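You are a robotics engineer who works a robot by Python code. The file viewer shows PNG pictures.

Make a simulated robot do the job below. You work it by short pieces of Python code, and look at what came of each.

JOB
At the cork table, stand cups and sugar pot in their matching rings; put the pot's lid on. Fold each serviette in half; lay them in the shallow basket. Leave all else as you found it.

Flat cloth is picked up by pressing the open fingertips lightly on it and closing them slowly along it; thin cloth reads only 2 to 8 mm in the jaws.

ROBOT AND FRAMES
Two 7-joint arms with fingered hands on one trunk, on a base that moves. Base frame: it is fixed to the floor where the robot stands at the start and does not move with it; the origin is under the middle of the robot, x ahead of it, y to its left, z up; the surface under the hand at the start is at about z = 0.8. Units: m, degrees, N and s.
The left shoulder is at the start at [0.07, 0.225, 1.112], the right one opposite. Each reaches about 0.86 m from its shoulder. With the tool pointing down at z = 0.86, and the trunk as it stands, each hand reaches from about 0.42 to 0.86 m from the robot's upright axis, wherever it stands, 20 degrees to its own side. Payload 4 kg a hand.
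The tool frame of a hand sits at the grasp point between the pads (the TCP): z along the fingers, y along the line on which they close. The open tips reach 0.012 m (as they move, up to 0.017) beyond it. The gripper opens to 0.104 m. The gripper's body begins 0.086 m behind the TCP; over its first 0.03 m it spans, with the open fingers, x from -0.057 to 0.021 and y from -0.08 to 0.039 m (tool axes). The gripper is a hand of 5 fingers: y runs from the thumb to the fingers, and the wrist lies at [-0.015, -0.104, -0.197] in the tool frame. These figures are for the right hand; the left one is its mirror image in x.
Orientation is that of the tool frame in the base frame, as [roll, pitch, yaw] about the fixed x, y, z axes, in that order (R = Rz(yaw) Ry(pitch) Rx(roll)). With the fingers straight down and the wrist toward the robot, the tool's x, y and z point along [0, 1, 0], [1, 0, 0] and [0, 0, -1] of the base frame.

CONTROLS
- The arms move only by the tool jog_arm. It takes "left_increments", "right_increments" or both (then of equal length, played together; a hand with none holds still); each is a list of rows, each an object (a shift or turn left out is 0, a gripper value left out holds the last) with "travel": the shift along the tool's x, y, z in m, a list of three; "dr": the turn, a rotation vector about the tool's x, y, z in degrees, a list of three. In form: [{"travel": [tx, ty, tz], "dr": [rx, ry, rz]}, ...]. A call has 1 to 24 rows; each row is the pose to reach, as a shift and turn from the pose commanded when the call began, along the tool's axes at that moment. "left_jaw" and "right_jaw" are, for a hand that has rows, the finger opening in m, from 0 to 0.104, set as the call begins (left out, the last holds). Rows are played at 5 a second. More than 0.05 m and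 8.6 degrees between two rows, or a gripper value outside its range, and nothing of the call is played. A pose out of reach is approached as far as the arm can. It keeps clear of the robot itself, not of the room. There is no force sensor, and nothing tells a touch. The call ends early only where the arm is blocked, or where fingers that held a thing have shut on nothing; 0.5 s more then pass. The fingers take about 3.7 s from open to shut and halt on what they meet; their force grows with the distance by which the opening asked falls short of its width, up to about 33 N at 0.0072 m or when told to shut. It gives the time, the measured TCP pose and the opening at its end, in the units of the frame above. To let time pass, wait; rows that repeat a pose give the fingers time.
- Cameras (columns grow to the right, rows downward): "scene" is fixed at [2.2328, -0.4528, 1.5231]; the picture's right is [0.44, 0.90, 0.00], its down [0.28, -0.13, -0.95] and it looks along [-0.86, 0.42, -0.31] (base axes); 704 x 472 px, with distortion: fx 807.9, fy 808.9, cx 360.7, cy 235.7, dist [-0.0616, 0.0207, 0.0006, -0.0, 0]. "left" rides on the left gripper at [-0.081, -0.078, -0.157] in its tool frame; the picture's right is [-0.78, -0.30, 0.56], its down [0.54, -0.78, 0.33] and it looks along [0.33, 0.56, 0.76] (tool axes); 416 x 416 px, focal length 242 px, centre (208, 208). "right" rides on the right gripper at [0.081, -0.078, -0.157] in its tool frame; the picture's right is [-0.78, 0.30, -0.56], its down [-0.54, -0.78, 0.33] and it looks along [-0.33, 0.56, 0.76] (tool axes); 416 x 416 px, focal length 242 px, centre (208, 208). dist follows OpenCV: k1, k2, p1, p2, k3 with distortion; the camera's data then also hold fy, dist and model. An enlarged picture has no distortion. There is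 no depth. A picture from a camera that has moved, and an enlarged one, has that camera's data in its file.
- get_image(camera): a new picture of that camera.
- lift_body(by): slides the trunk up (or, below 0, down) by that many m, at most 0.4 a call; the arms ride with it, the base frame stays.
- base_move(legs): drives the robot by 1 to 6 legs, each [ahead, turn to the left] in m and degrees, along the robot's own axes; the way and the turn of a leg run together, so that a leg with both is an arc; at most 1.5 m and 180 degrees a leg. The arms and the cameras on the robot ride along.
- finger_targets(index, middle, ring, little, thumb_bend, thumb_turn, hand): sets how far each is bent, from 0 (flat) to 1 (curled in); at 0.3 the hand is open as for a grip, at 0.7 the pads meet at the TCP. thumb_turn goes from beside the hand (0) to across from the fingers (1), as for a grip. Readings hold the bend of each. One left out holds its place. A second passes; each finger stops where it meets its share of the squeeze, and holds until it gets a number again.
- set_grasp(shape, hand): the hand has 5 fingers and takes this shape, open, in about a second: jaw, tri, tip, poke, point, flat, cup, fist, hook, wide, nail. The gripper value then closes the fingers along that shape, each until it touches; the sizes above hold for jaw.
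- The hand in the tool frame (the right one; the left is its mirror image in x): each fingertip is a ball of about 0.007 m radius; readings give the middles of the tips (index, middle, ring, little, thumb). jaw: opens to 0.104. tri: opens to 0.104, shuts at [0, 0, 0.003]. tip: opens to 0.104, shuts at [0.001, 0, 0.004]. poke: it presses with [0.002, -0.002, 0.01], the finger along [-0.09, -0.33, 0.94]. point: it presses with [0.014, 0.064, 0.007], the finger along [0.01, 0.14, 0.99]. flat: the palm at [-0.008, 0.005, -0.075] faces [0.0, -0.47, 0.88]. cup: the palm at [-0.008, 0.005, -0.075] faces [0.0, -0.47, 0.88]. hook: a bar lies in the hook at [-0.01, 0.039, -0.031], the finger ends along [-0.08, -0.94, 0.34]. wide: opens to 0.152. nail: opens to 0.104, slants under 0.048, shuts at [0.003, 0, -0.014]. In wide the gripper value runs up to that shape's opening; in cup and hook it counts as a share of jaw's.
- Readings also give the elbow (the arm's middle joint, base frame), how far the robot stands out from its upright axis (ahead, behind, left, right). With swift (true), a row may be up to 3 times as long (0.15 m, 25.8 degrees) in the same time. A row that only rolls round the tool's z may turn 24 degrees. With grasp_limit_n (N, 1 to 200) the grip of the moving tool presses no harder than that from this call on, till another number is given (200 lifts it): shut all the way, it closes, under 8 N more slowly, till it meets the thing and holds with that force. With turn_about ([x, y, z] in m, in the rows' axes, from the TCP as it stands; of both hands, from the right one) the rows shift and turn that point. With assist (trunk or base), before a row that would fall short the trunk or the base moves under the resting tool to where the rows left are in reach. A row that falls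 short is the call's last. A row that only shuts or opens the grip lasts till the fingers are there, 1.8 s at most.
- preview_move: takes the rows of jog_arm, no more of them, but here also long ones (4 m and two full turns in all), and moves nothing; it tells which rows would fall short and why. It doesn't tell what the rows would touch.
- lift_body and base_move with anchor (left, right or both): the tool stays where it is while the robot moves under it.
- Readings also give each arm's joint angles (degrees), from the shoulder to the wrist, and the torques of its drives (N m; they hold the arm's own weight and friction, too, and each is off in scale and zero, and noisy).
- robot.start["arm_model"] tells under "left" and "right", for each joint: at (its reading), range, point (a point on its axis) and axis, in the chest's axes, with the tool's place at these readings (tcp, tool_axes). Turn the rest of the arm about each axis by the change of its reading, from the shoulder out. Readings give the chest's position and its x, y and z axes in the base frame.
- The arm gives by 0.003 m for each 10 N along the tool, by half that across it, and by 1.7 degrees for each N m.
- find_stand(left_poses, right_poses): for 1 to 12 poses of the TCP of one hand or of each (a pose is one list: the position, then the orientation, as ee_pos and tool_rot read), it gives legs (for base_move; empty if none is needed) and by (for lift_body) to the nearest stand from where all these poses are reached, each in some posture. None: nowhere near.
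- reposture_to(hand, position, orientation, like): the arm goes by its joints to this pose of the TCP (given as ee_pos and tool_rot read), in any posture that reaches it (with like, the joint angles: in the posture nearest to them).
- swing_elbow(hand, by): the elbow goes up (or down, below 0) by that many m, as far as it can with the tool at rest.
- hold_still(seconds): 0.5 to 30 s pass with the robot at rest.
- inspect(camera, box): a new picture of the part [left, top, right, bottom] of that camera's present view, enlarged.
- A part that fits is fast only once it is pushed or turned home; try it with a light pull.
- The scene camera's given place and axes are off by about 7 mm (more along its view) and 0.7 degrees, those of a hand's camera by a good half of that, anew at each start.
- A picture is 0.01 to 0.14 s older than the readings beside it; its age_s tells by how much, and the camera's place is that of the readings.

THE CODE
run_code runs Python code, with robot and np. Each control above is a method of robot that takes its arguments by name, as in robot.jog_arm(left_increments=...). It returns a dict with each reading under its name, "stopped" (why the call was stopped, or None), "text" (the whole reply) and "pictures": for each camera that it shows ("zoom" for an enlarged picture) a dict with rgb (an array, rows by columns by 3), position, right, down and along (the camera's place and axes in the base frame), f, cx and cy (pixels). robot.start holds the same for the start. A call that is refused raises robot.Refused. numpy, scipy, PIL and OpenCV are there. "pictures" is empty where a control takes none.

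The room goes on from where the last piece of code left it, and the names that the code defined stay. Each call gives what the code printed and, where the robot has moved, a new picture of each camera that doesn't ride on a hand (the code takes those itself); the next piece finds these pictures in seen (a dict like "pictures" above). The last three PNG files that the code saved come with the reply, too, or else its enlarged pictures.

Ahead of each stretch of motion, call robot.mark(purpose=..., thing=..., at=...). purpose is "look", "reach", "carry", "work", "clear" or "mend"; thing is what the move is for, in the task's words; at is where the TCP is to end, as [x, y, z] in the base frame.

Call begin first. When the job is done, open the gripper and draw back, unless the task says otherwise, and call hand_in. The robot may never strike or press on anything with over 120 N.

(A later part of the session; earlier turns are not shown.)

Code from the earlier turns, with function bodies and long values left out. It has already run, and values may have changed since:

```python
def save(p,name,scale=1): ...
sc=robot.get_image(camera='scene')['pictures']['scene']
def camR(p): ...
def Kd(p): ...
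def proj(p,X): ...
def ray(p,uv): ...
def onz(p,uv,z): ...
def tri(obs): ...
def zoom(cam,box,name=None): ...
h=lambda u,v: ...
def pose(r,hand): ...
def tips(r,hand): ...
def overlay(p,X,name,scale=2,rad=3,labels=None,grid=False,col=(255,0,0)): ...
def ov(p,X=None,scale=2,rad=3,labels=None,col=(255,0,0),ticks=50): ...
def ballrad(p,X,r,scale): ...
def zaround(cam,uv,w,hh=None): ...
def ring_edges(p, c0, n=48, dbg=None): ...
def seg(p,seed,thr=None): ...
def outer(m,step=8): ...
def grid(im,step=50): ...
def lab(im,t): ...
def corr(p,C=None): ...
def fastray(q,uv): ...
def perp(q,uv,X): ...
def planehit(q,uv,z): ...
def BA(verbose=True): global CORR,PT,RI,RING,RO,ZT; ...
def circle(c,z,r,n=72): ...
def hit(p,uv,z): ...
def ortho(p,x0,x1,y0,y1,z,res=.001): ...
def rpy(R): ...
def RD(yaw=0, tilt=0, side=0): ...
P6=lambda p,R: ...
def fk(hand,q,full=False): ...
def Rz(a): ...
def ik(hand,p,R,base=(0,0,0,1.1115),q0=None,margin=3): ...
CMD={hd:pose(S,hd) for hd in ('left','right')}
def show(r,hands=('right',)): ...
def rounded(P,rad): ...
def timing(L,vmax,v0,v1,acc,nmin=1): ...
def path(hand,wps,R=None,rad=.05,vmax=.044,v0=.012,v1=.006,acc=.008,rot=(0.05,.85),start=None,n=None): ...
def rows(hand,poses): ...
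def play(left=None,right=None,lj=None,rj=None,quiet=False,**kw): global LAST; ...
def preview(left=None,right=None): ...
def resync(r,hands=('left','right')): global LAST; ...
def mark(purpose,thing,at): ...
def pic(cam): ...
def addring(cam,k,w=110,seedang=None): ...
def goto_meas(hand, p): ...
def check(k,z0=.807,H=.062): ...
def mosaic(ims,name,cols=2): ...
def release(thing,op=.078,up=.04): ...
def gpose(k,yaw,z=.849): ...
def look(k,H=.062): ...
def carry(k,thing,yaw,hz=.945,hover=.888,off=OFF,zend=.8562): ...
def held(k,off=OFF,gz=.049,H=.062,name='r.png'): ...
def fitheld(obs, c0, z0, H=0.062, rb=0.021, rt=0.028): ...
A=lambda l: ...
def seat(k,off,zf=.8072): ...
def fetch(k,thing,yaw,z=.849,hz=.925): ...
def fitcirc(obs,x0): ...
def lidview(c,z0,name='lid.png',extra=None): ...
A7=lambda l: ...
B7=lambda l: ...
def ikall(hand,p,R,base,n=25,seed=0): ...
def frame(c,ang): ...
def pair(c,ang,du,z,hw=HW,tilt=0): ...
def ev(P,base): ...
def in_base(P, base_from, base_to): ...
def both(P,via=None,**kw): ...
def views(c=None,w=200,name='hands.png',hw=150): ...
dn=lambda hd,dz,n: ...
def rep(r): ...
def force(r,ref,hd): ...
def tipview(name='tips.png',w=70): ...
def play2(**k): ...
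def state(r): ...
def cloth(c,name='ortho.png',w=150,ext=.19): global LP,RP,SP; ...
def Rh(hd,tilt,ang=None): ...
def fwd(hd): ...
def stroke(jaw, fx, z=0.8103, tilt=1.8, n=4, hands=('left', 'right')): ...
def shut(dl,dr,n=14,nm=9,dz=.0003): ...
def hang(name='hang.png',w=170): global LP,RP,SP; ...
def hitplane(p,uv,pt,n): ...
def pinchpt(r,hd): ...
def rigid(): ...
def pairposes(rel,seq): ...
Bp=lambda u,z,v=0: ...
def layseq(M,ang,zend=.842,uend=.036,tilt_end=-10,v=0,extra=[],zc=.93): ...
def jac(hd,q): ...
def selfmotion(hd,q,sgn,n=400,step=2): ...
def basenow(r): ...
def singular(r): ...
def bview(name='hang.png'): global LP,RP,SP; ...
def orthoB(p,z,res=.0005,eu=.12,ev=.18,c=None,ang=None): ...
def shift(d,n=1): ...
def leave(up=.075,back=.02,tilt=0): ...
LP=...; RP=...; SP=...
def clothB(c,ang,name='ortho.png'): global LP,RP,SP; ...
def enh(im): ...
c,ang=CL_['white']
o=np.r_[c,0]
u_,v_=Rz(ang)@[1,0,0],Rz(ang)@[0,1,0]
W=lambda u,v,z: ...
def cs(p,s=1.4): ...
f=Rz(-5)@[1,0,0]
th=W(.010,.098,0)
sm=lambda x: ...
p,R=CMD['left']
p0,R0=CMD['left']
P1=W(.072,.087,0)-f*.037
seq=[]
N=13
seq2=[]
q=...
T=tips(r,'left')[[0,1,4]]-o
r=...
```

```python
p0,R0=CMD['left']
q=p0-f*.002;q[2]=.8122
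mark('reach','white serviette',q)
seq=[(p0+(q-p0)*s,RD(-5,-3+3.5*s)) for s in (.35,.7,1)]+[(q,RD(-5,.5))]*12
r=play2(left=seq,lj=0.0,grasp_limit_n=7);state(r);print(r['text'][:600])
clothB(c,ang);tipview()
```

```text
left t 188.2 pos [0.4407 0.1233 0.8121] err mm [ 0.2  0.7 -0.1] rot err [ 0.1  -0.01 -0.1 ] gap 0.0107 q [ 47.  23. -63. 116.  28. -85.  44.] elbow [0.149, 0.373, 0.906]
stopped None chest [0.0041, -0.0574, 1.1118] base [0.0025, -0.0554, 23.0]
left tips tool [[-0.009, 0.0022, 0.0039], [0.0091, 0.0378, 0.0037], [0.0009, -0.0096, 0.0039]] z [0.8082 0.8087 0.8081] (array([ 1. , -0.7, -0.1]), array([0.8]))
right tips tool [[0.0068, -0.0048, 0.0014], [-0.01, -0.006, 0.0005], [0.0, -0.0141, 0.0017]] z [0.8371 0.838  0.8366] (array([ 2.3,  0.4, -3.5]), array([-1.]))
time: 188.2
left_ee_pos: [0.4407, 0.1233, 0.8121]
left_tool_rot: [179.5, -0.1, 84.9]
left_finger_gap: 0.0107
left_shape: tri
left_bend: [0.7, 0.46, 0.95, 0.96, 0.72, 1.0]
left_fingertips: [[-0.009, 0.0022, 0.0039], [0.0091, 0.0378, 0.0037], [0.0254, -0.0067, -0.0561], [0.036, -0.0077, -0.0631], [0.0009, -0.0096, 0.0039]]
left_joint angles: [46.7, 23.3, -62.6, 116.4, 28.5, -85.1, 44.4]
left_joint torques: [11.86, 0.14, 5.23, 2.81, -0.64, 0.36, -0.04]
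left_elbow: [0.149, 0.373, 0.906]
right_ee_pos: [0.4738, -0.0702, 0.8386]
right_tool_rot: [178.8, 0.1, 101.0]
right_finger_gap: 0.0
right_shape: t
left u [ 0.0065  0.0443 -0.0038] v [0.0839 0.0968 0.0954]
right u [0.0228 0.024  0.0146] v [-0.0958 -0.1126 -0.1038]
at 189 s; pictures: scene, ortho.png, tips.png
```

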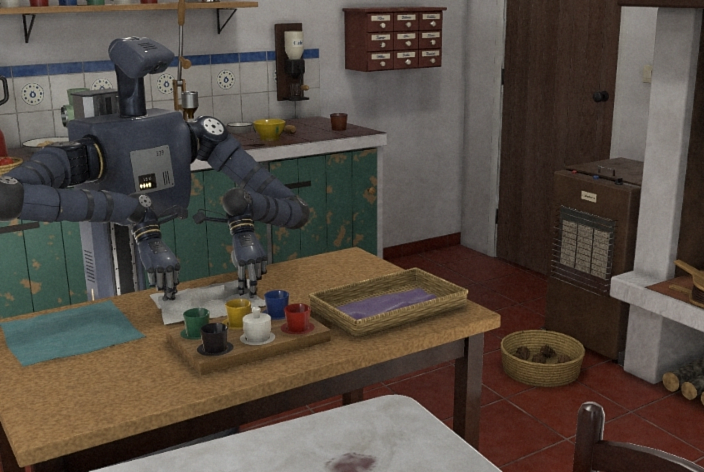

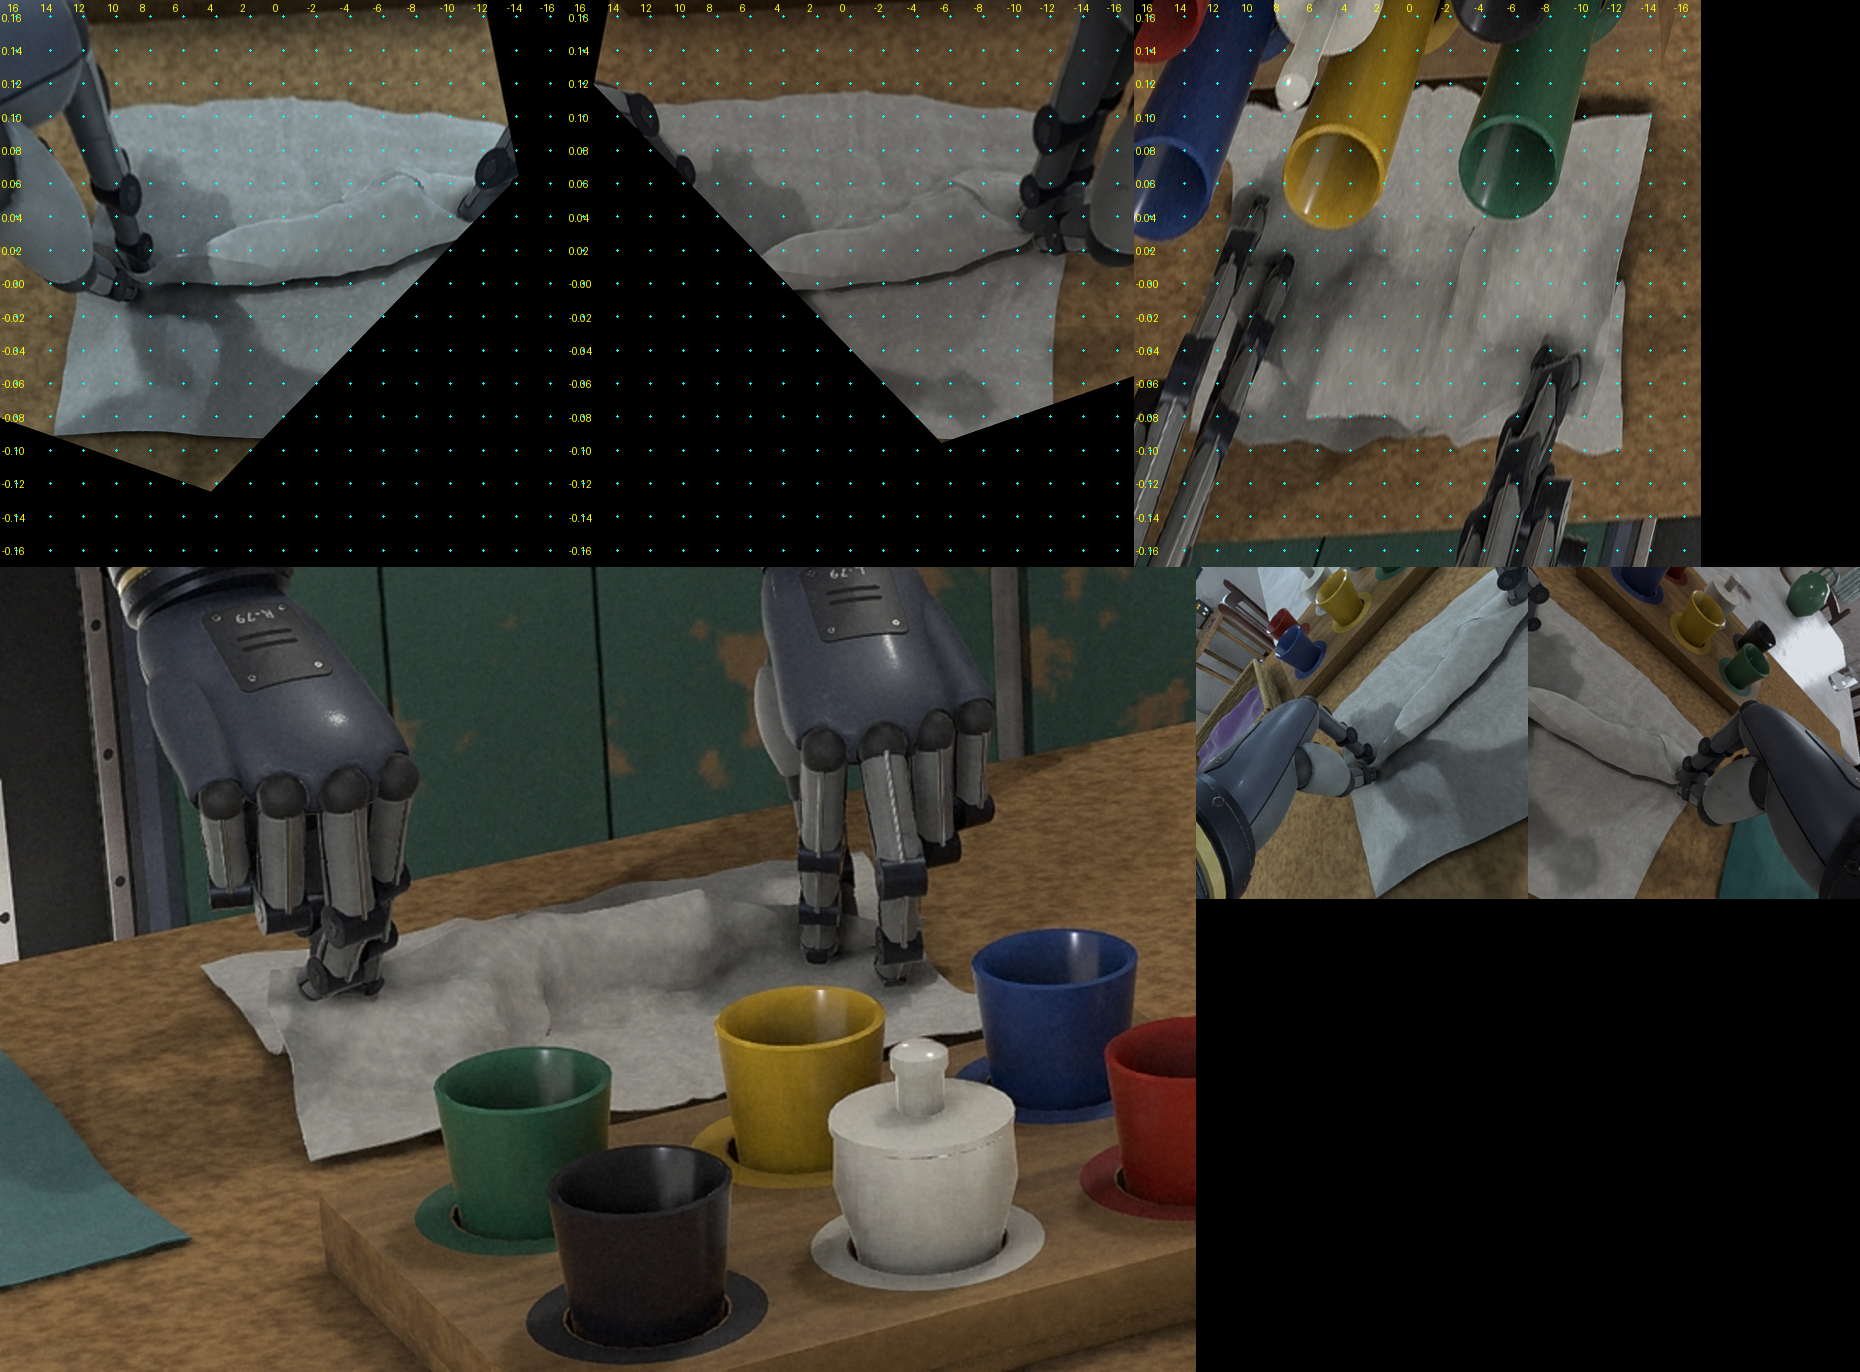

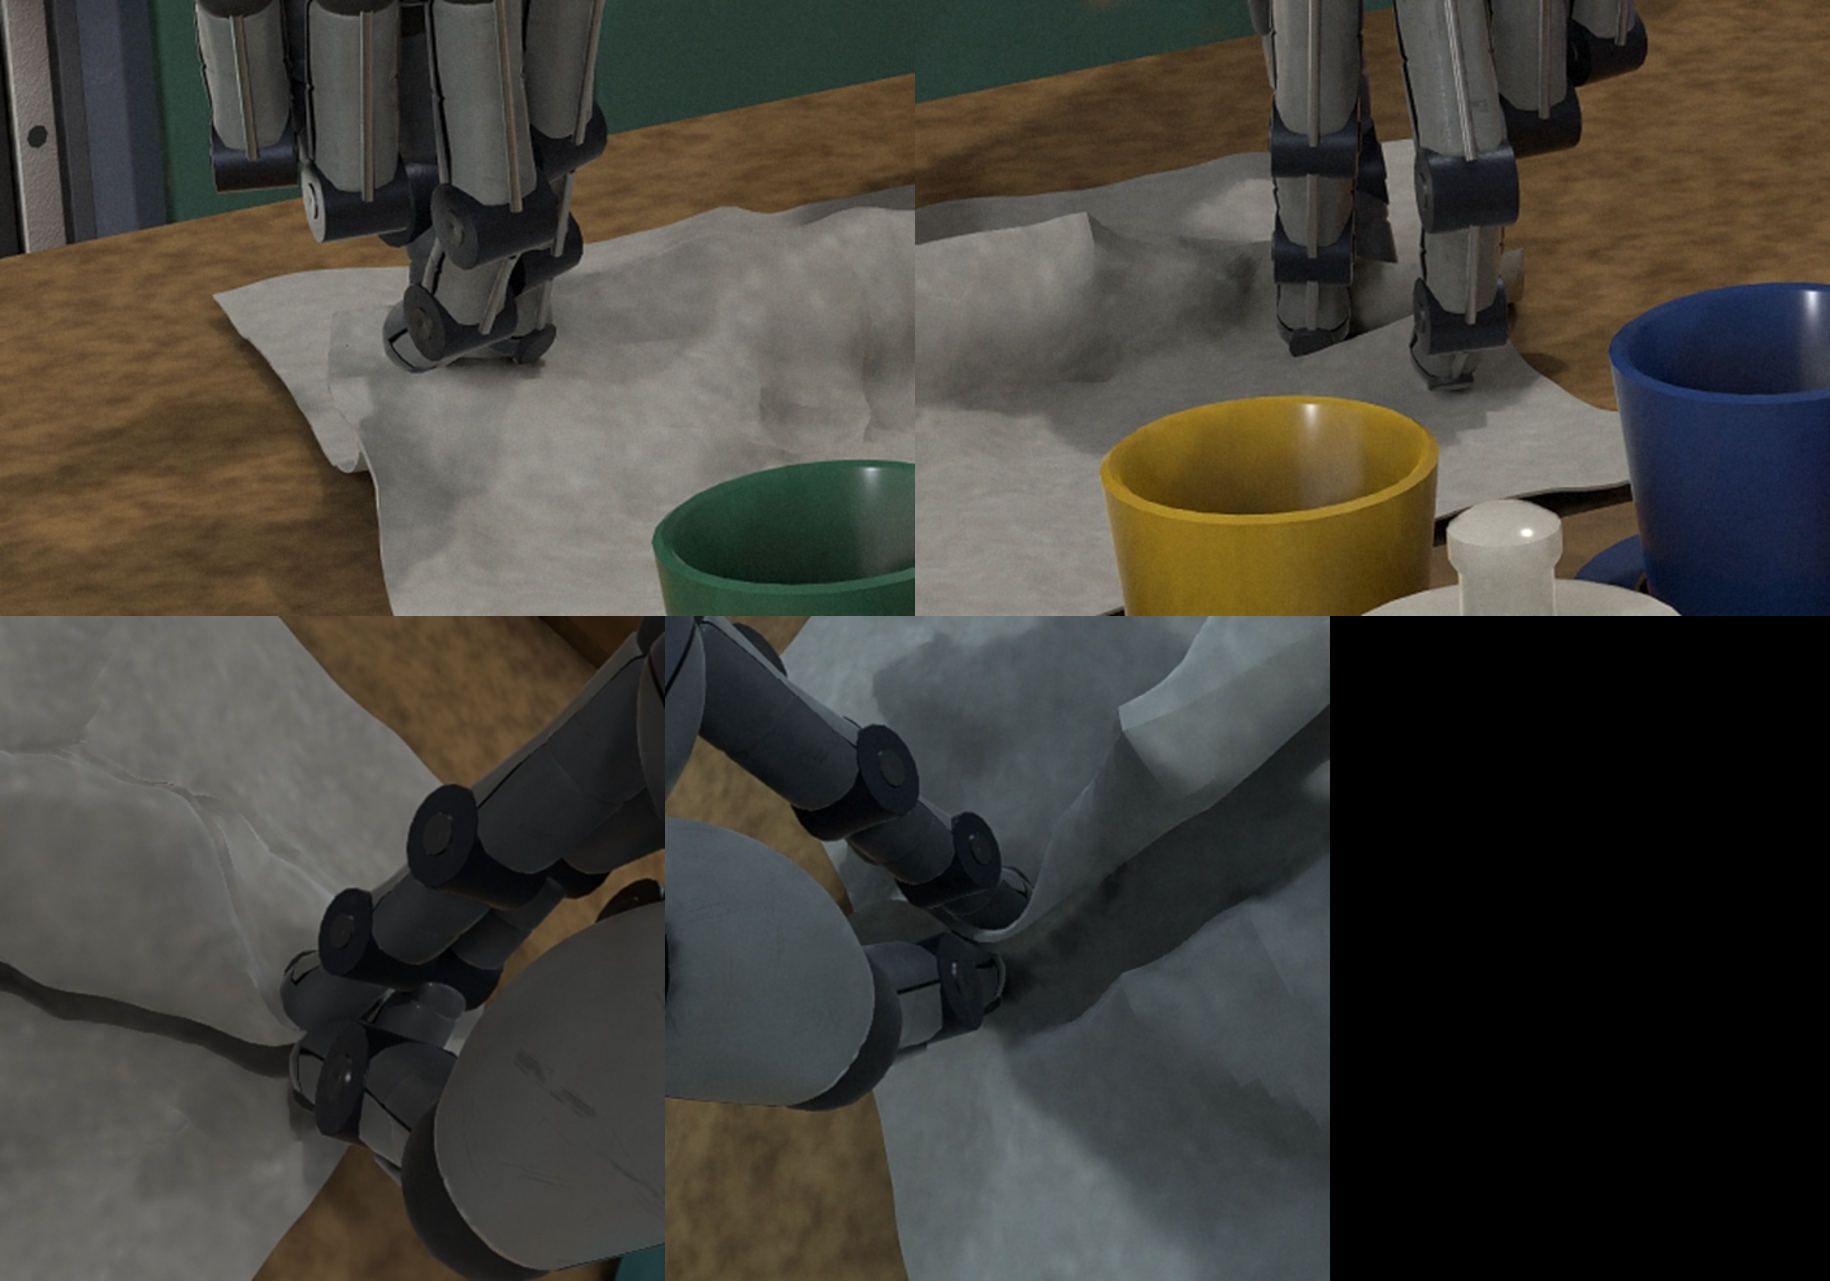

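```python
p0,R0=CMD['left']
mark('work','white serviette',p0+[.004,0,.022])
seq=[(p0+np.array([.004,0,.022])*s,R0) for s in (.08,.2,.35,.5,.65,.8,.92,1)]
r=play2(left=seq,lj=0.0,grasp_limit_n=20);state(r)
clothB(c,ang);tipview()
```

```text
left t 190.9 pos [0.4452 0.1225 0.8336] err mm [ 0.7 -0.1 -0.6] rot err [ 0.09 -0.11 -0.  ] gap 0.0 q [ 49.  22. -61. 117.  31. -88.  44.] elbow [0.16, 0.372, 0.914]
stopped None chest [0.0044, -0.0574, 1.1118] base [0.0025, -0.0554, 23.0]
left tips tool [[-0.0111, 0.0019, 0.0039], [0.0093, 0.0245, 0.0033], [0.0042, 0.0077, -0.0003]] z [0.8297 0.8306 0.834 ] (array([ 1.3, -3.6, -2.2]), array([0.6]))
right tips tool [[0.0068, -0.0048, 0.0014], [-0.01, -0.006, 0.0005], [0.0, -0.0141, 0.0017]] z [0.8371 0.838  0.8366] (array([ 4.7,  3.1, -5.4]), array([0.1]))
left u [0.0104 0.0356 0.0182] v [0.0808 0.0979 0.0952]
right u [0.0229 0.024  0.0146] v [-0.0949 -0.1117 -0.1029]
at 191 s; pictures: scene, ortho.png, tips.png
```

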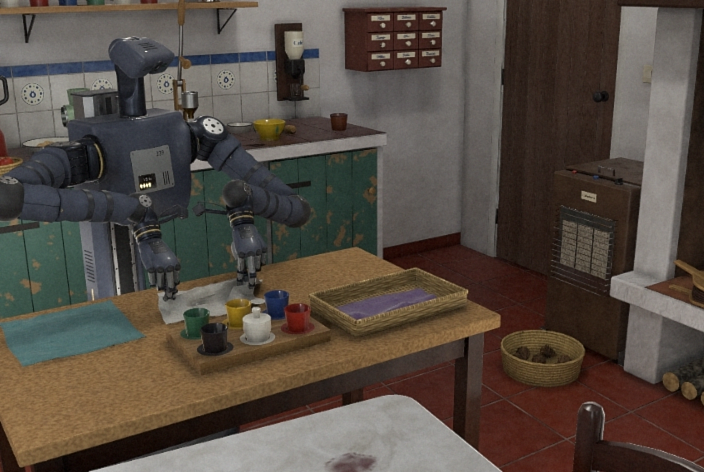

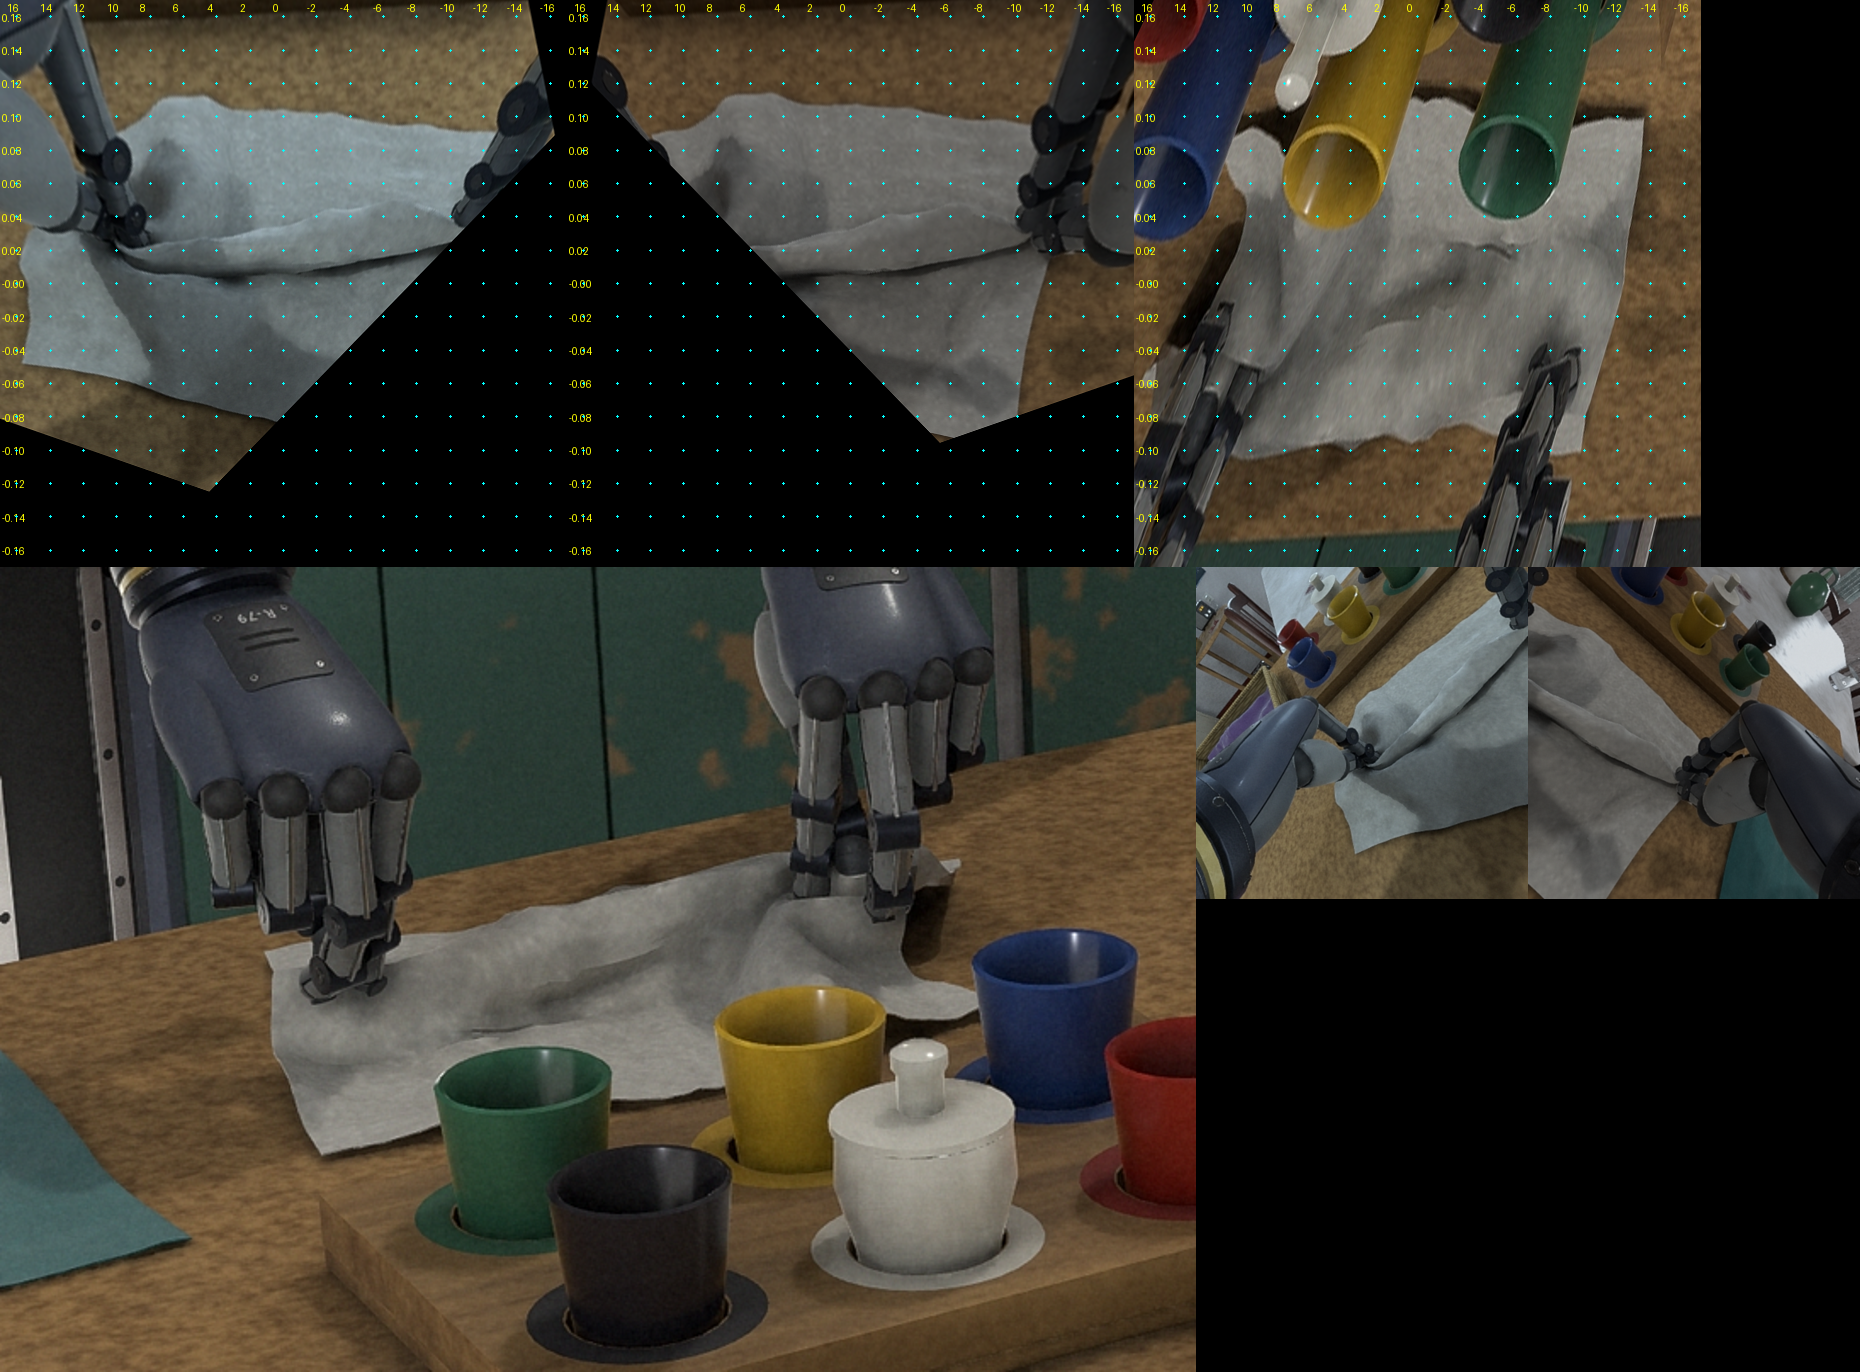

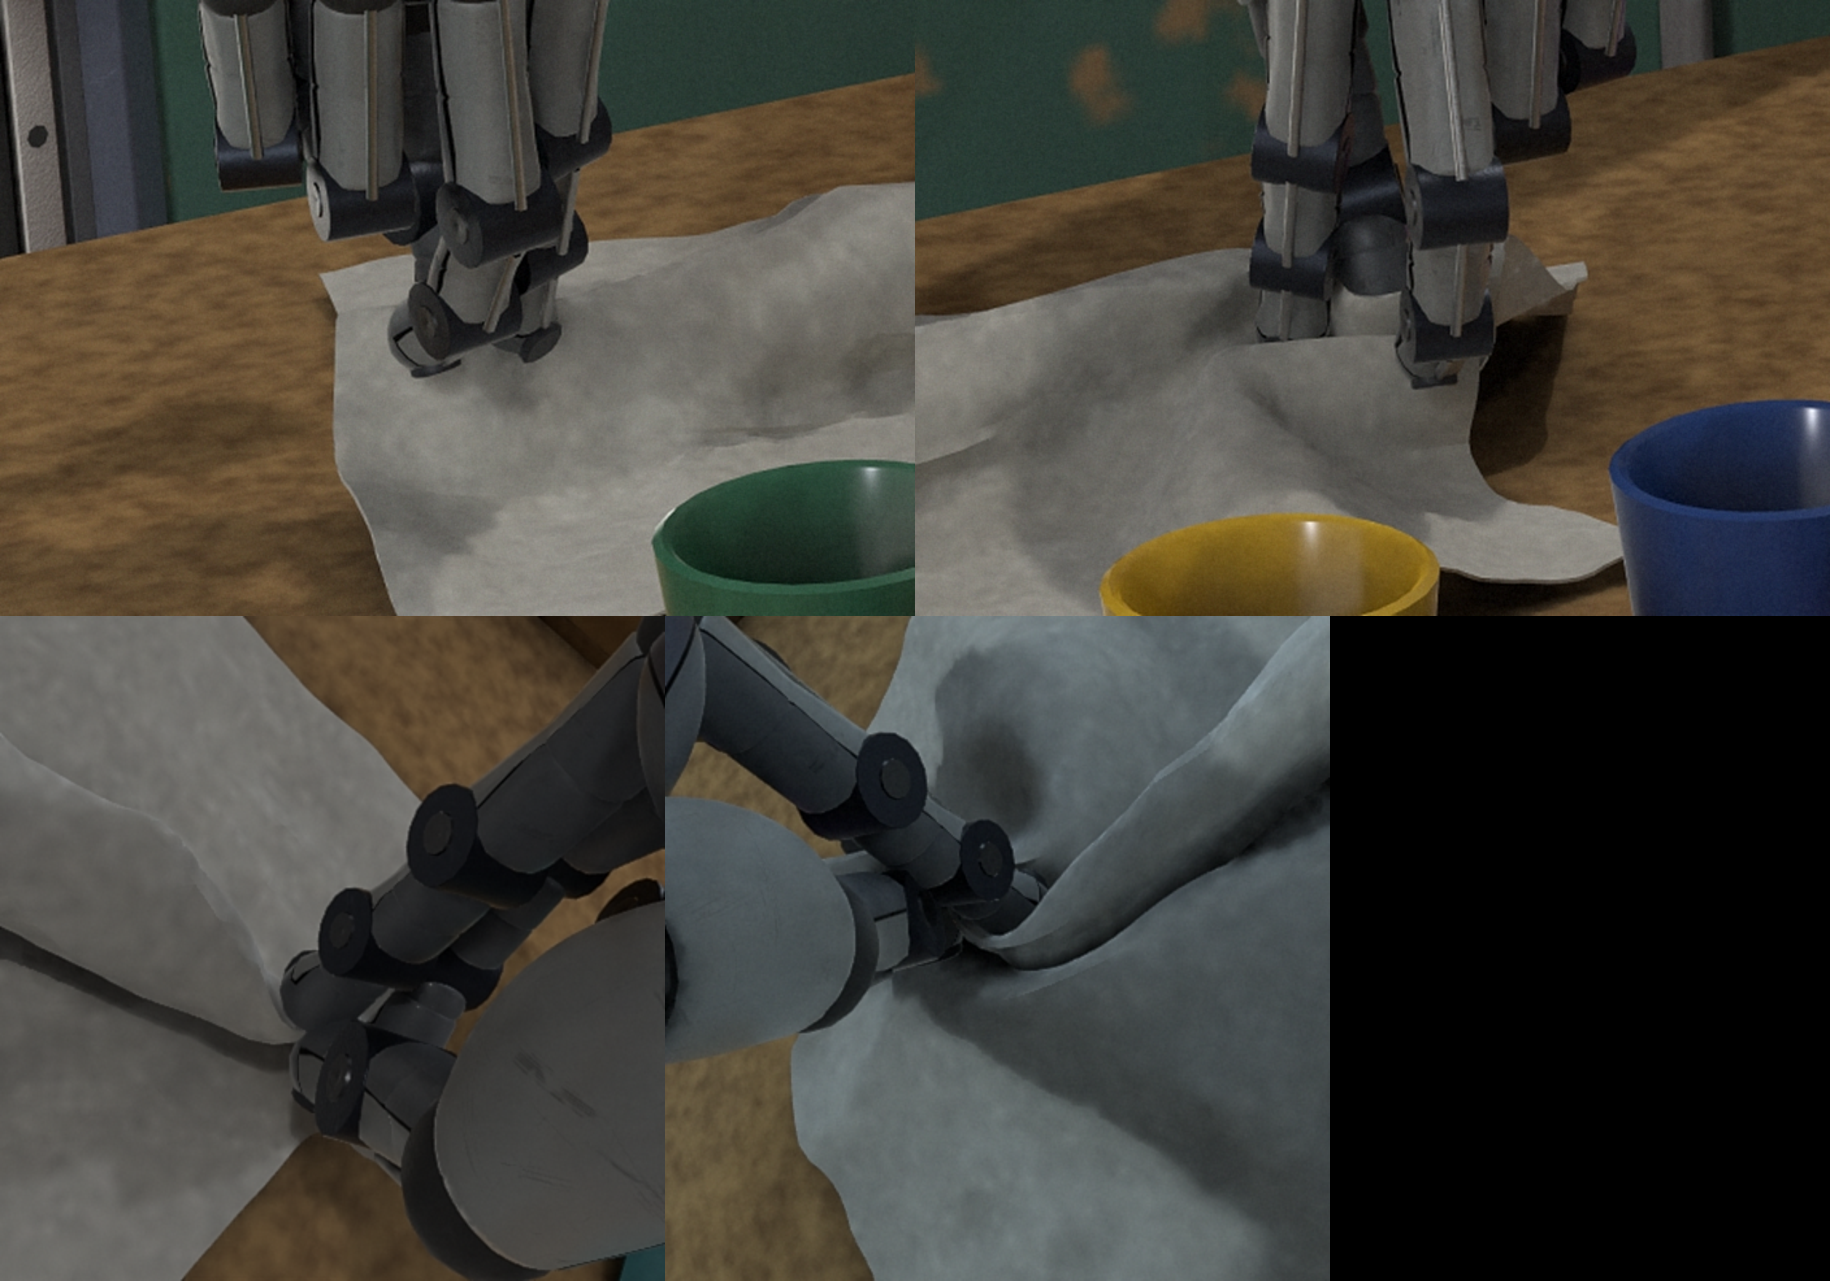

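```python
M,a0,rel=rigid();print(M,a0,{h:rel[h][0] for h in rel})
def lifted(M,a0,rel,wps,a1,squeeze=.005,dzl=0,vmax=.03):
    D=rounded([M]+wps,.05);s=np.r_[0,np.cumsum(np.linalg.norm(np.diff(D,axis=0),axis=1))];L=s[-1]
    ss=timing(L,vmax,.005,.005,.003)
    sq=[(np.array([np.interp(x,s,D[:,k]) for k in range(3)]),a0+(a1-a0)*sm(x/L),0) for x in ss]
    a,b=pairposes(rel,sq)
    for i,x in enumerate(ss):
        w=sm(x/.02);v=Rz(sq[i][1])@[0,1,0]
        a[i]=(a[i][0]-v*squeeze/2*w+[0,0,dzl*w],a[i][1]);b[i]=(b[i][0]+v*squeeze/2*w,b[i][1])
    return a,b
a,b=lifted(M,a0,rel,[M+[.005,.01,.075],np.r_[.43,.17,.945],np.r_[.385,.31,.945]],7.6,dzl=.004)
print(len(a));print(preview(a,b))
```

```text
[0.4601 0.0257 0.8346] 2.533649742666152 {'left': array([-0.0106,  0.0974, -0.001 ]), 'right': array([ 0.0095, -0.0955,  0.004 ])}
19
every row is in reach
left fingertips at the last pose, as now bent (base frame): [[0.365, 0.391, 0.943], [0.388, 0.412, 0.944], [0.357, 0.428, 1.012], [0.357, 0.44, 1.018], [0.371, 0.407, 0.947]]
right fingertips at the last pose, as now bent (base frame): [[0.4, 0.225, 0.947], [0.404, 0.208, 0.948], [0.408, 0.194, 1.015], [0.411, 0.182, 1.02], [0.394, 0.215, 0.947]]
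at 191 s; pictures: scene
```

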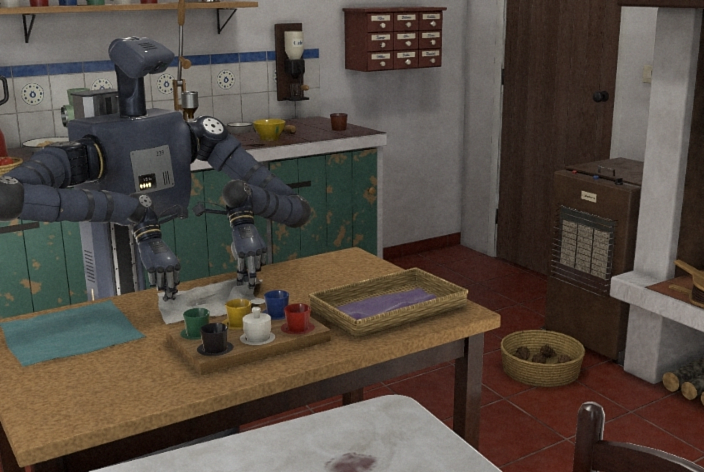

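```python
mark('work','white serviette',a[-1][0])
r=play2(left=a,right=b);state(r)
hang();
```

```text
left t 195.1 pos [0.3624 0.4039 0.9468] err mm [ 0.5  1.2 -1.2] rot err [-0.1  -0.1  -0.17] gap 0.0 q [ 44.  61. -27. 117.  69. -81.  17.] elbow [-0.013, 0.49, 1.006]
right t 195.1 pos [0.4061 0.2203 0.9497] err mm [-0.6  1.2  0.7] rot err [-0.19 -0.05 -0.27] gap 0.0 q [ 101.    1.  -95.  100. -116.   95.  -74.] elbow [0.45, -0.097, 1.175]
stopped None chest [0.004, -0.0568, 1.1128] base [0.0025, -0.0554, 23.0]
left tips tool [[-0.0115, 0.0016, 0.0037], [0.0093, 0.0245, 0.0033], [0.0045, 0.0093, -0.0001]] z [0.9431 0.9437 0.947 ] (array([ 1.3, -4.8, -0.6]), array([1.9]))
right tips tool [[0.0076, -0.0047, 0.0014], [-0.01, -0.006, 0.0005], [-0.0002, -0.0134, 0.0029]] z [0.9482 0.9491 0.9465] (array([ 0.7,  3.3, -6. ]), array([-4.9]))
at 195 s; pictures: scene, hang.png
```

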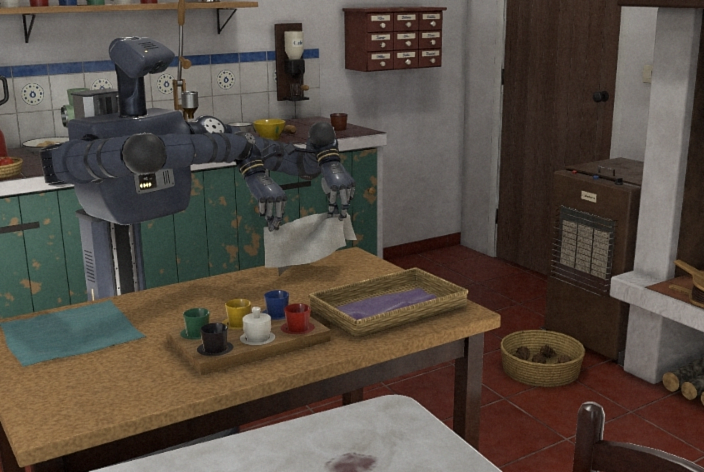

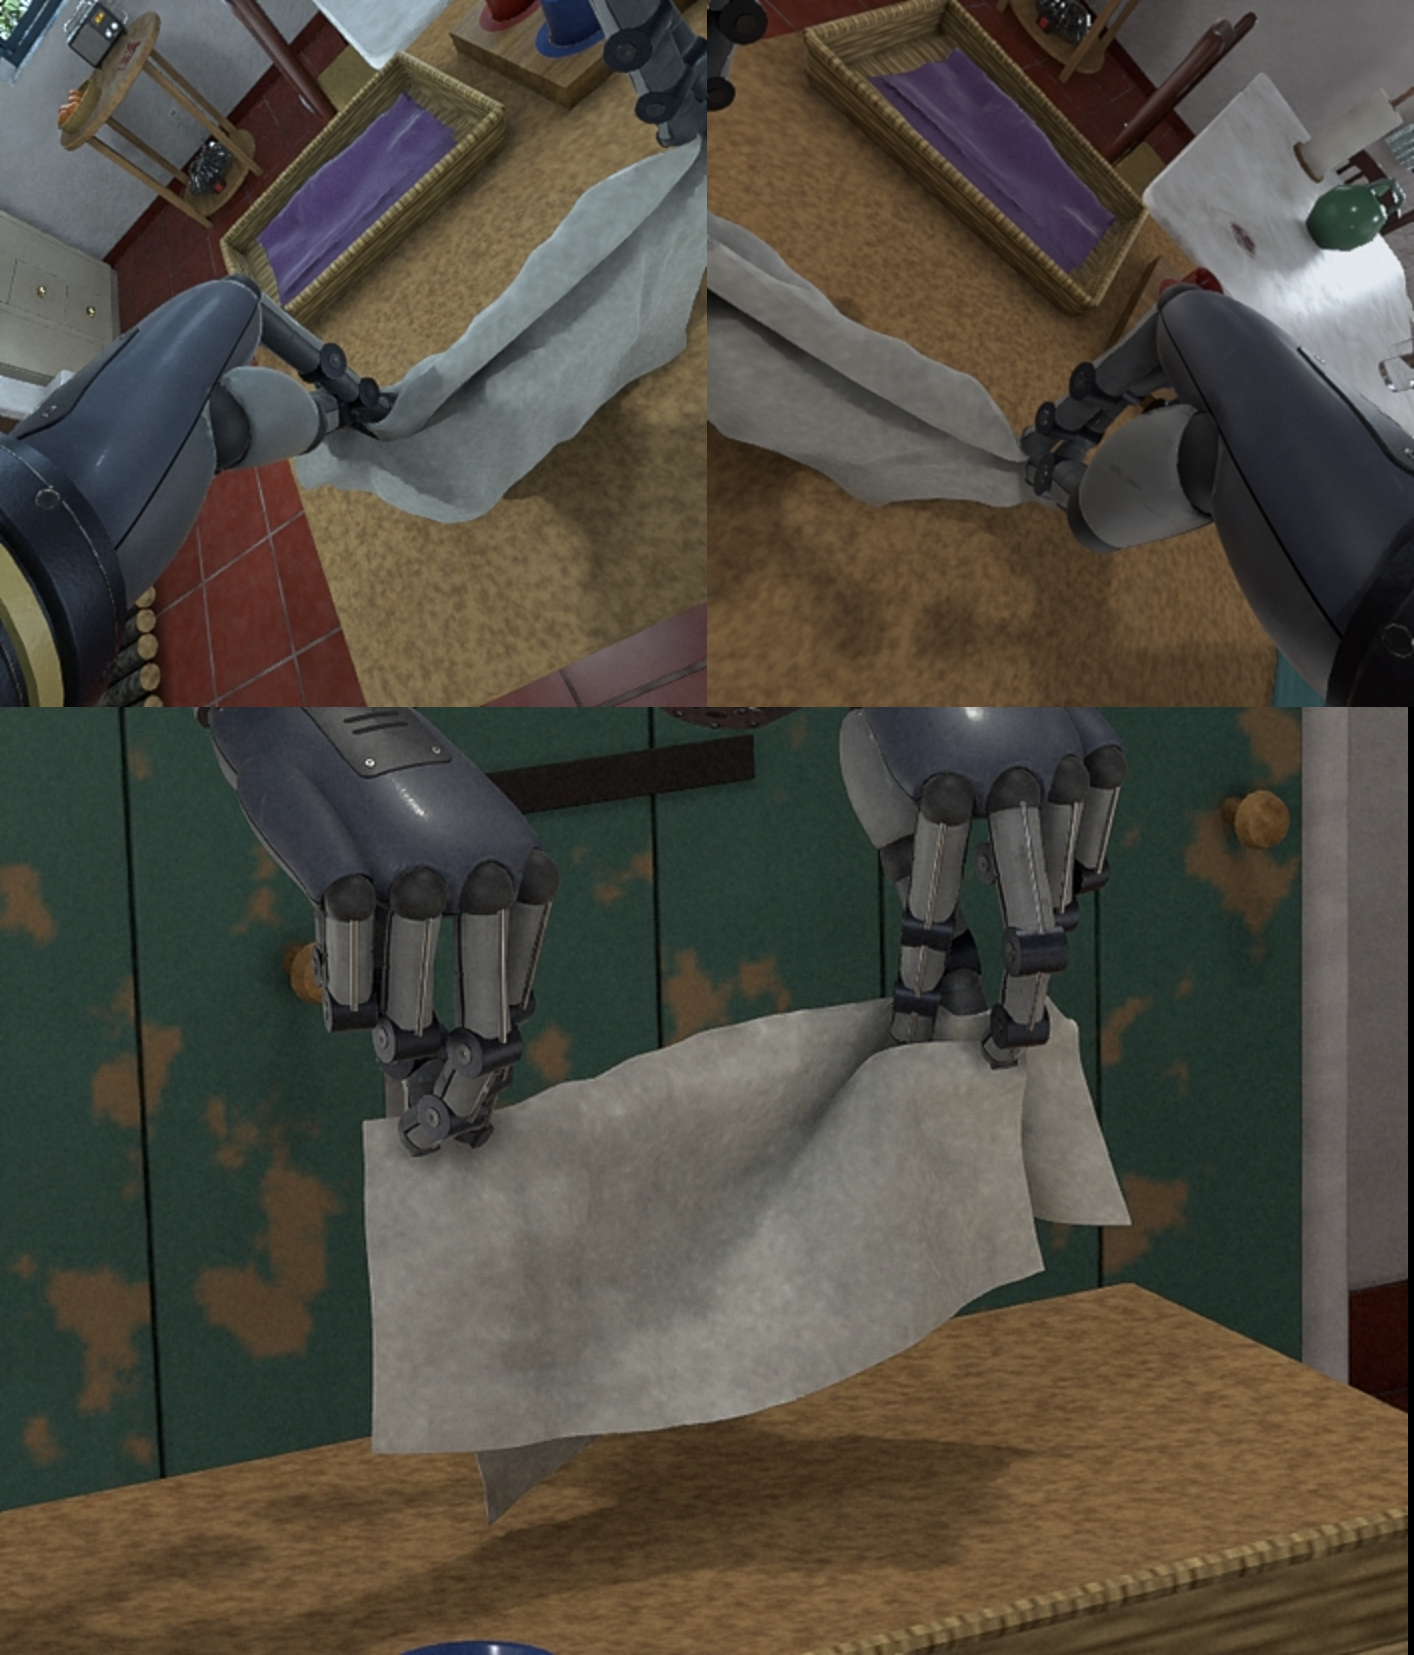

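```python
cS,cL,cR=corr(SP),corr(LP),corr(RP)
S=lambda x,y:(cS,np.array([x/2,(y-707)/2]))
L_=lambda x,y:(cL,np.array([x/1.7,y/1.7]))
R_=lambda x,y:(cR,np.array([(x-707)/1.7,y/1.7]))
M,a0,rel=rigid();uu,vv=Rz(a0)@[1,0,0],Rz(a0)@[0,1,0]
print(M,a0)
def rep(n,X): d=X-M;print(n,'u %.3f v %.3f z %.3f'%(d@uu,d@vv,d[2]))
for n,ob in [('nl',[S(1131,1224),L_(298,485)]),('nr',[S(491,1524),R_(875,507)]),('nr2',[S(491,1524),L_(685,345)])]:
    X,res=tri(ob);rep(n,X);print(res)
for n,xy in [('fr',(373,1452)),('fl',(1043,1270)),('cr',(364,1121)),('cl',(1075,1020)),('nl',(1131,1224)),('nr',(491,1524)),('mid top',(720,1025)),('far mid',(720,1418))]:
    p,uv=S(*xy);d=ray(p,uv)[0];P0=np.array(p['position'])
    for du in (-.02,0,.02):
        t=((M+uu*du-P0)@uu)/(d@uu);rep(n,P0+t*d)
A2=zaround('left',(230,240),200);A3=zaround('right',(140,240),200);A1=zaround('scene',proj(corr(sc),CMD['left'][0]-[0,0,.02])[0],70)
mosaic([ov(A2,scale=2),ov(A3,scale=2),ov(A1,scale=1.5)],'z.png')
```

```text
[0.3855 0.3113 0.9464] 7.171573248339552
nl u 0.008 v 0.165 z -0.065
[0.0147 0.0147]
nr u -0.029 v -0.067 z -0.143
[0.0001 0.0001]
nr2 u -0.028 v -0.065 z -0.143
[0.0015 0.0015]
fr u -0.020 v -0.111 z -0.107
fr u 0.000 v -0.121 z -0.099
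fr u 0.020 v -0.131 z -0.092
fl u -0.020 v 0.136 z -0.093
fl u -0.000 v 0.123 z -0.086
fl u 0.020 v 0.110 z -0.078
cr u -0.020 v -0.109 z -0.001
cr u -0.000 v -0.119 z 0.006
cr u 0.020 v -0.129 z 0.012
cl u -0.020 v 0.149 z -0.010
cl u 0.000 v 0.136 z -0.004
cl u 0.020 v 0.123 z 0.003
nl u -0.020 v 0.171 z -0.084
nl u 0.000 v 0.157 z -0.076
nl u 0.020 v 0.144 z -0.069
nr u -0.020 v -0.071 z -0.139
nr u 0.000 v -0.082 z -0.131
nr u 0.020 v -0.092 z -0.123
mid top u -0.020 v 0.016 z 0.009
mid top u 0.000 v 0.005 z 0.016
mid top u 0.020 v -0.007 z 0.022
far mid u -0.020 v 0.012 z -0.120
far mid u 0.000 v 0.001 z -0.113
far mid u 0.020 v -0.010 z -0.105
at 196 s; pictures: z.png
```

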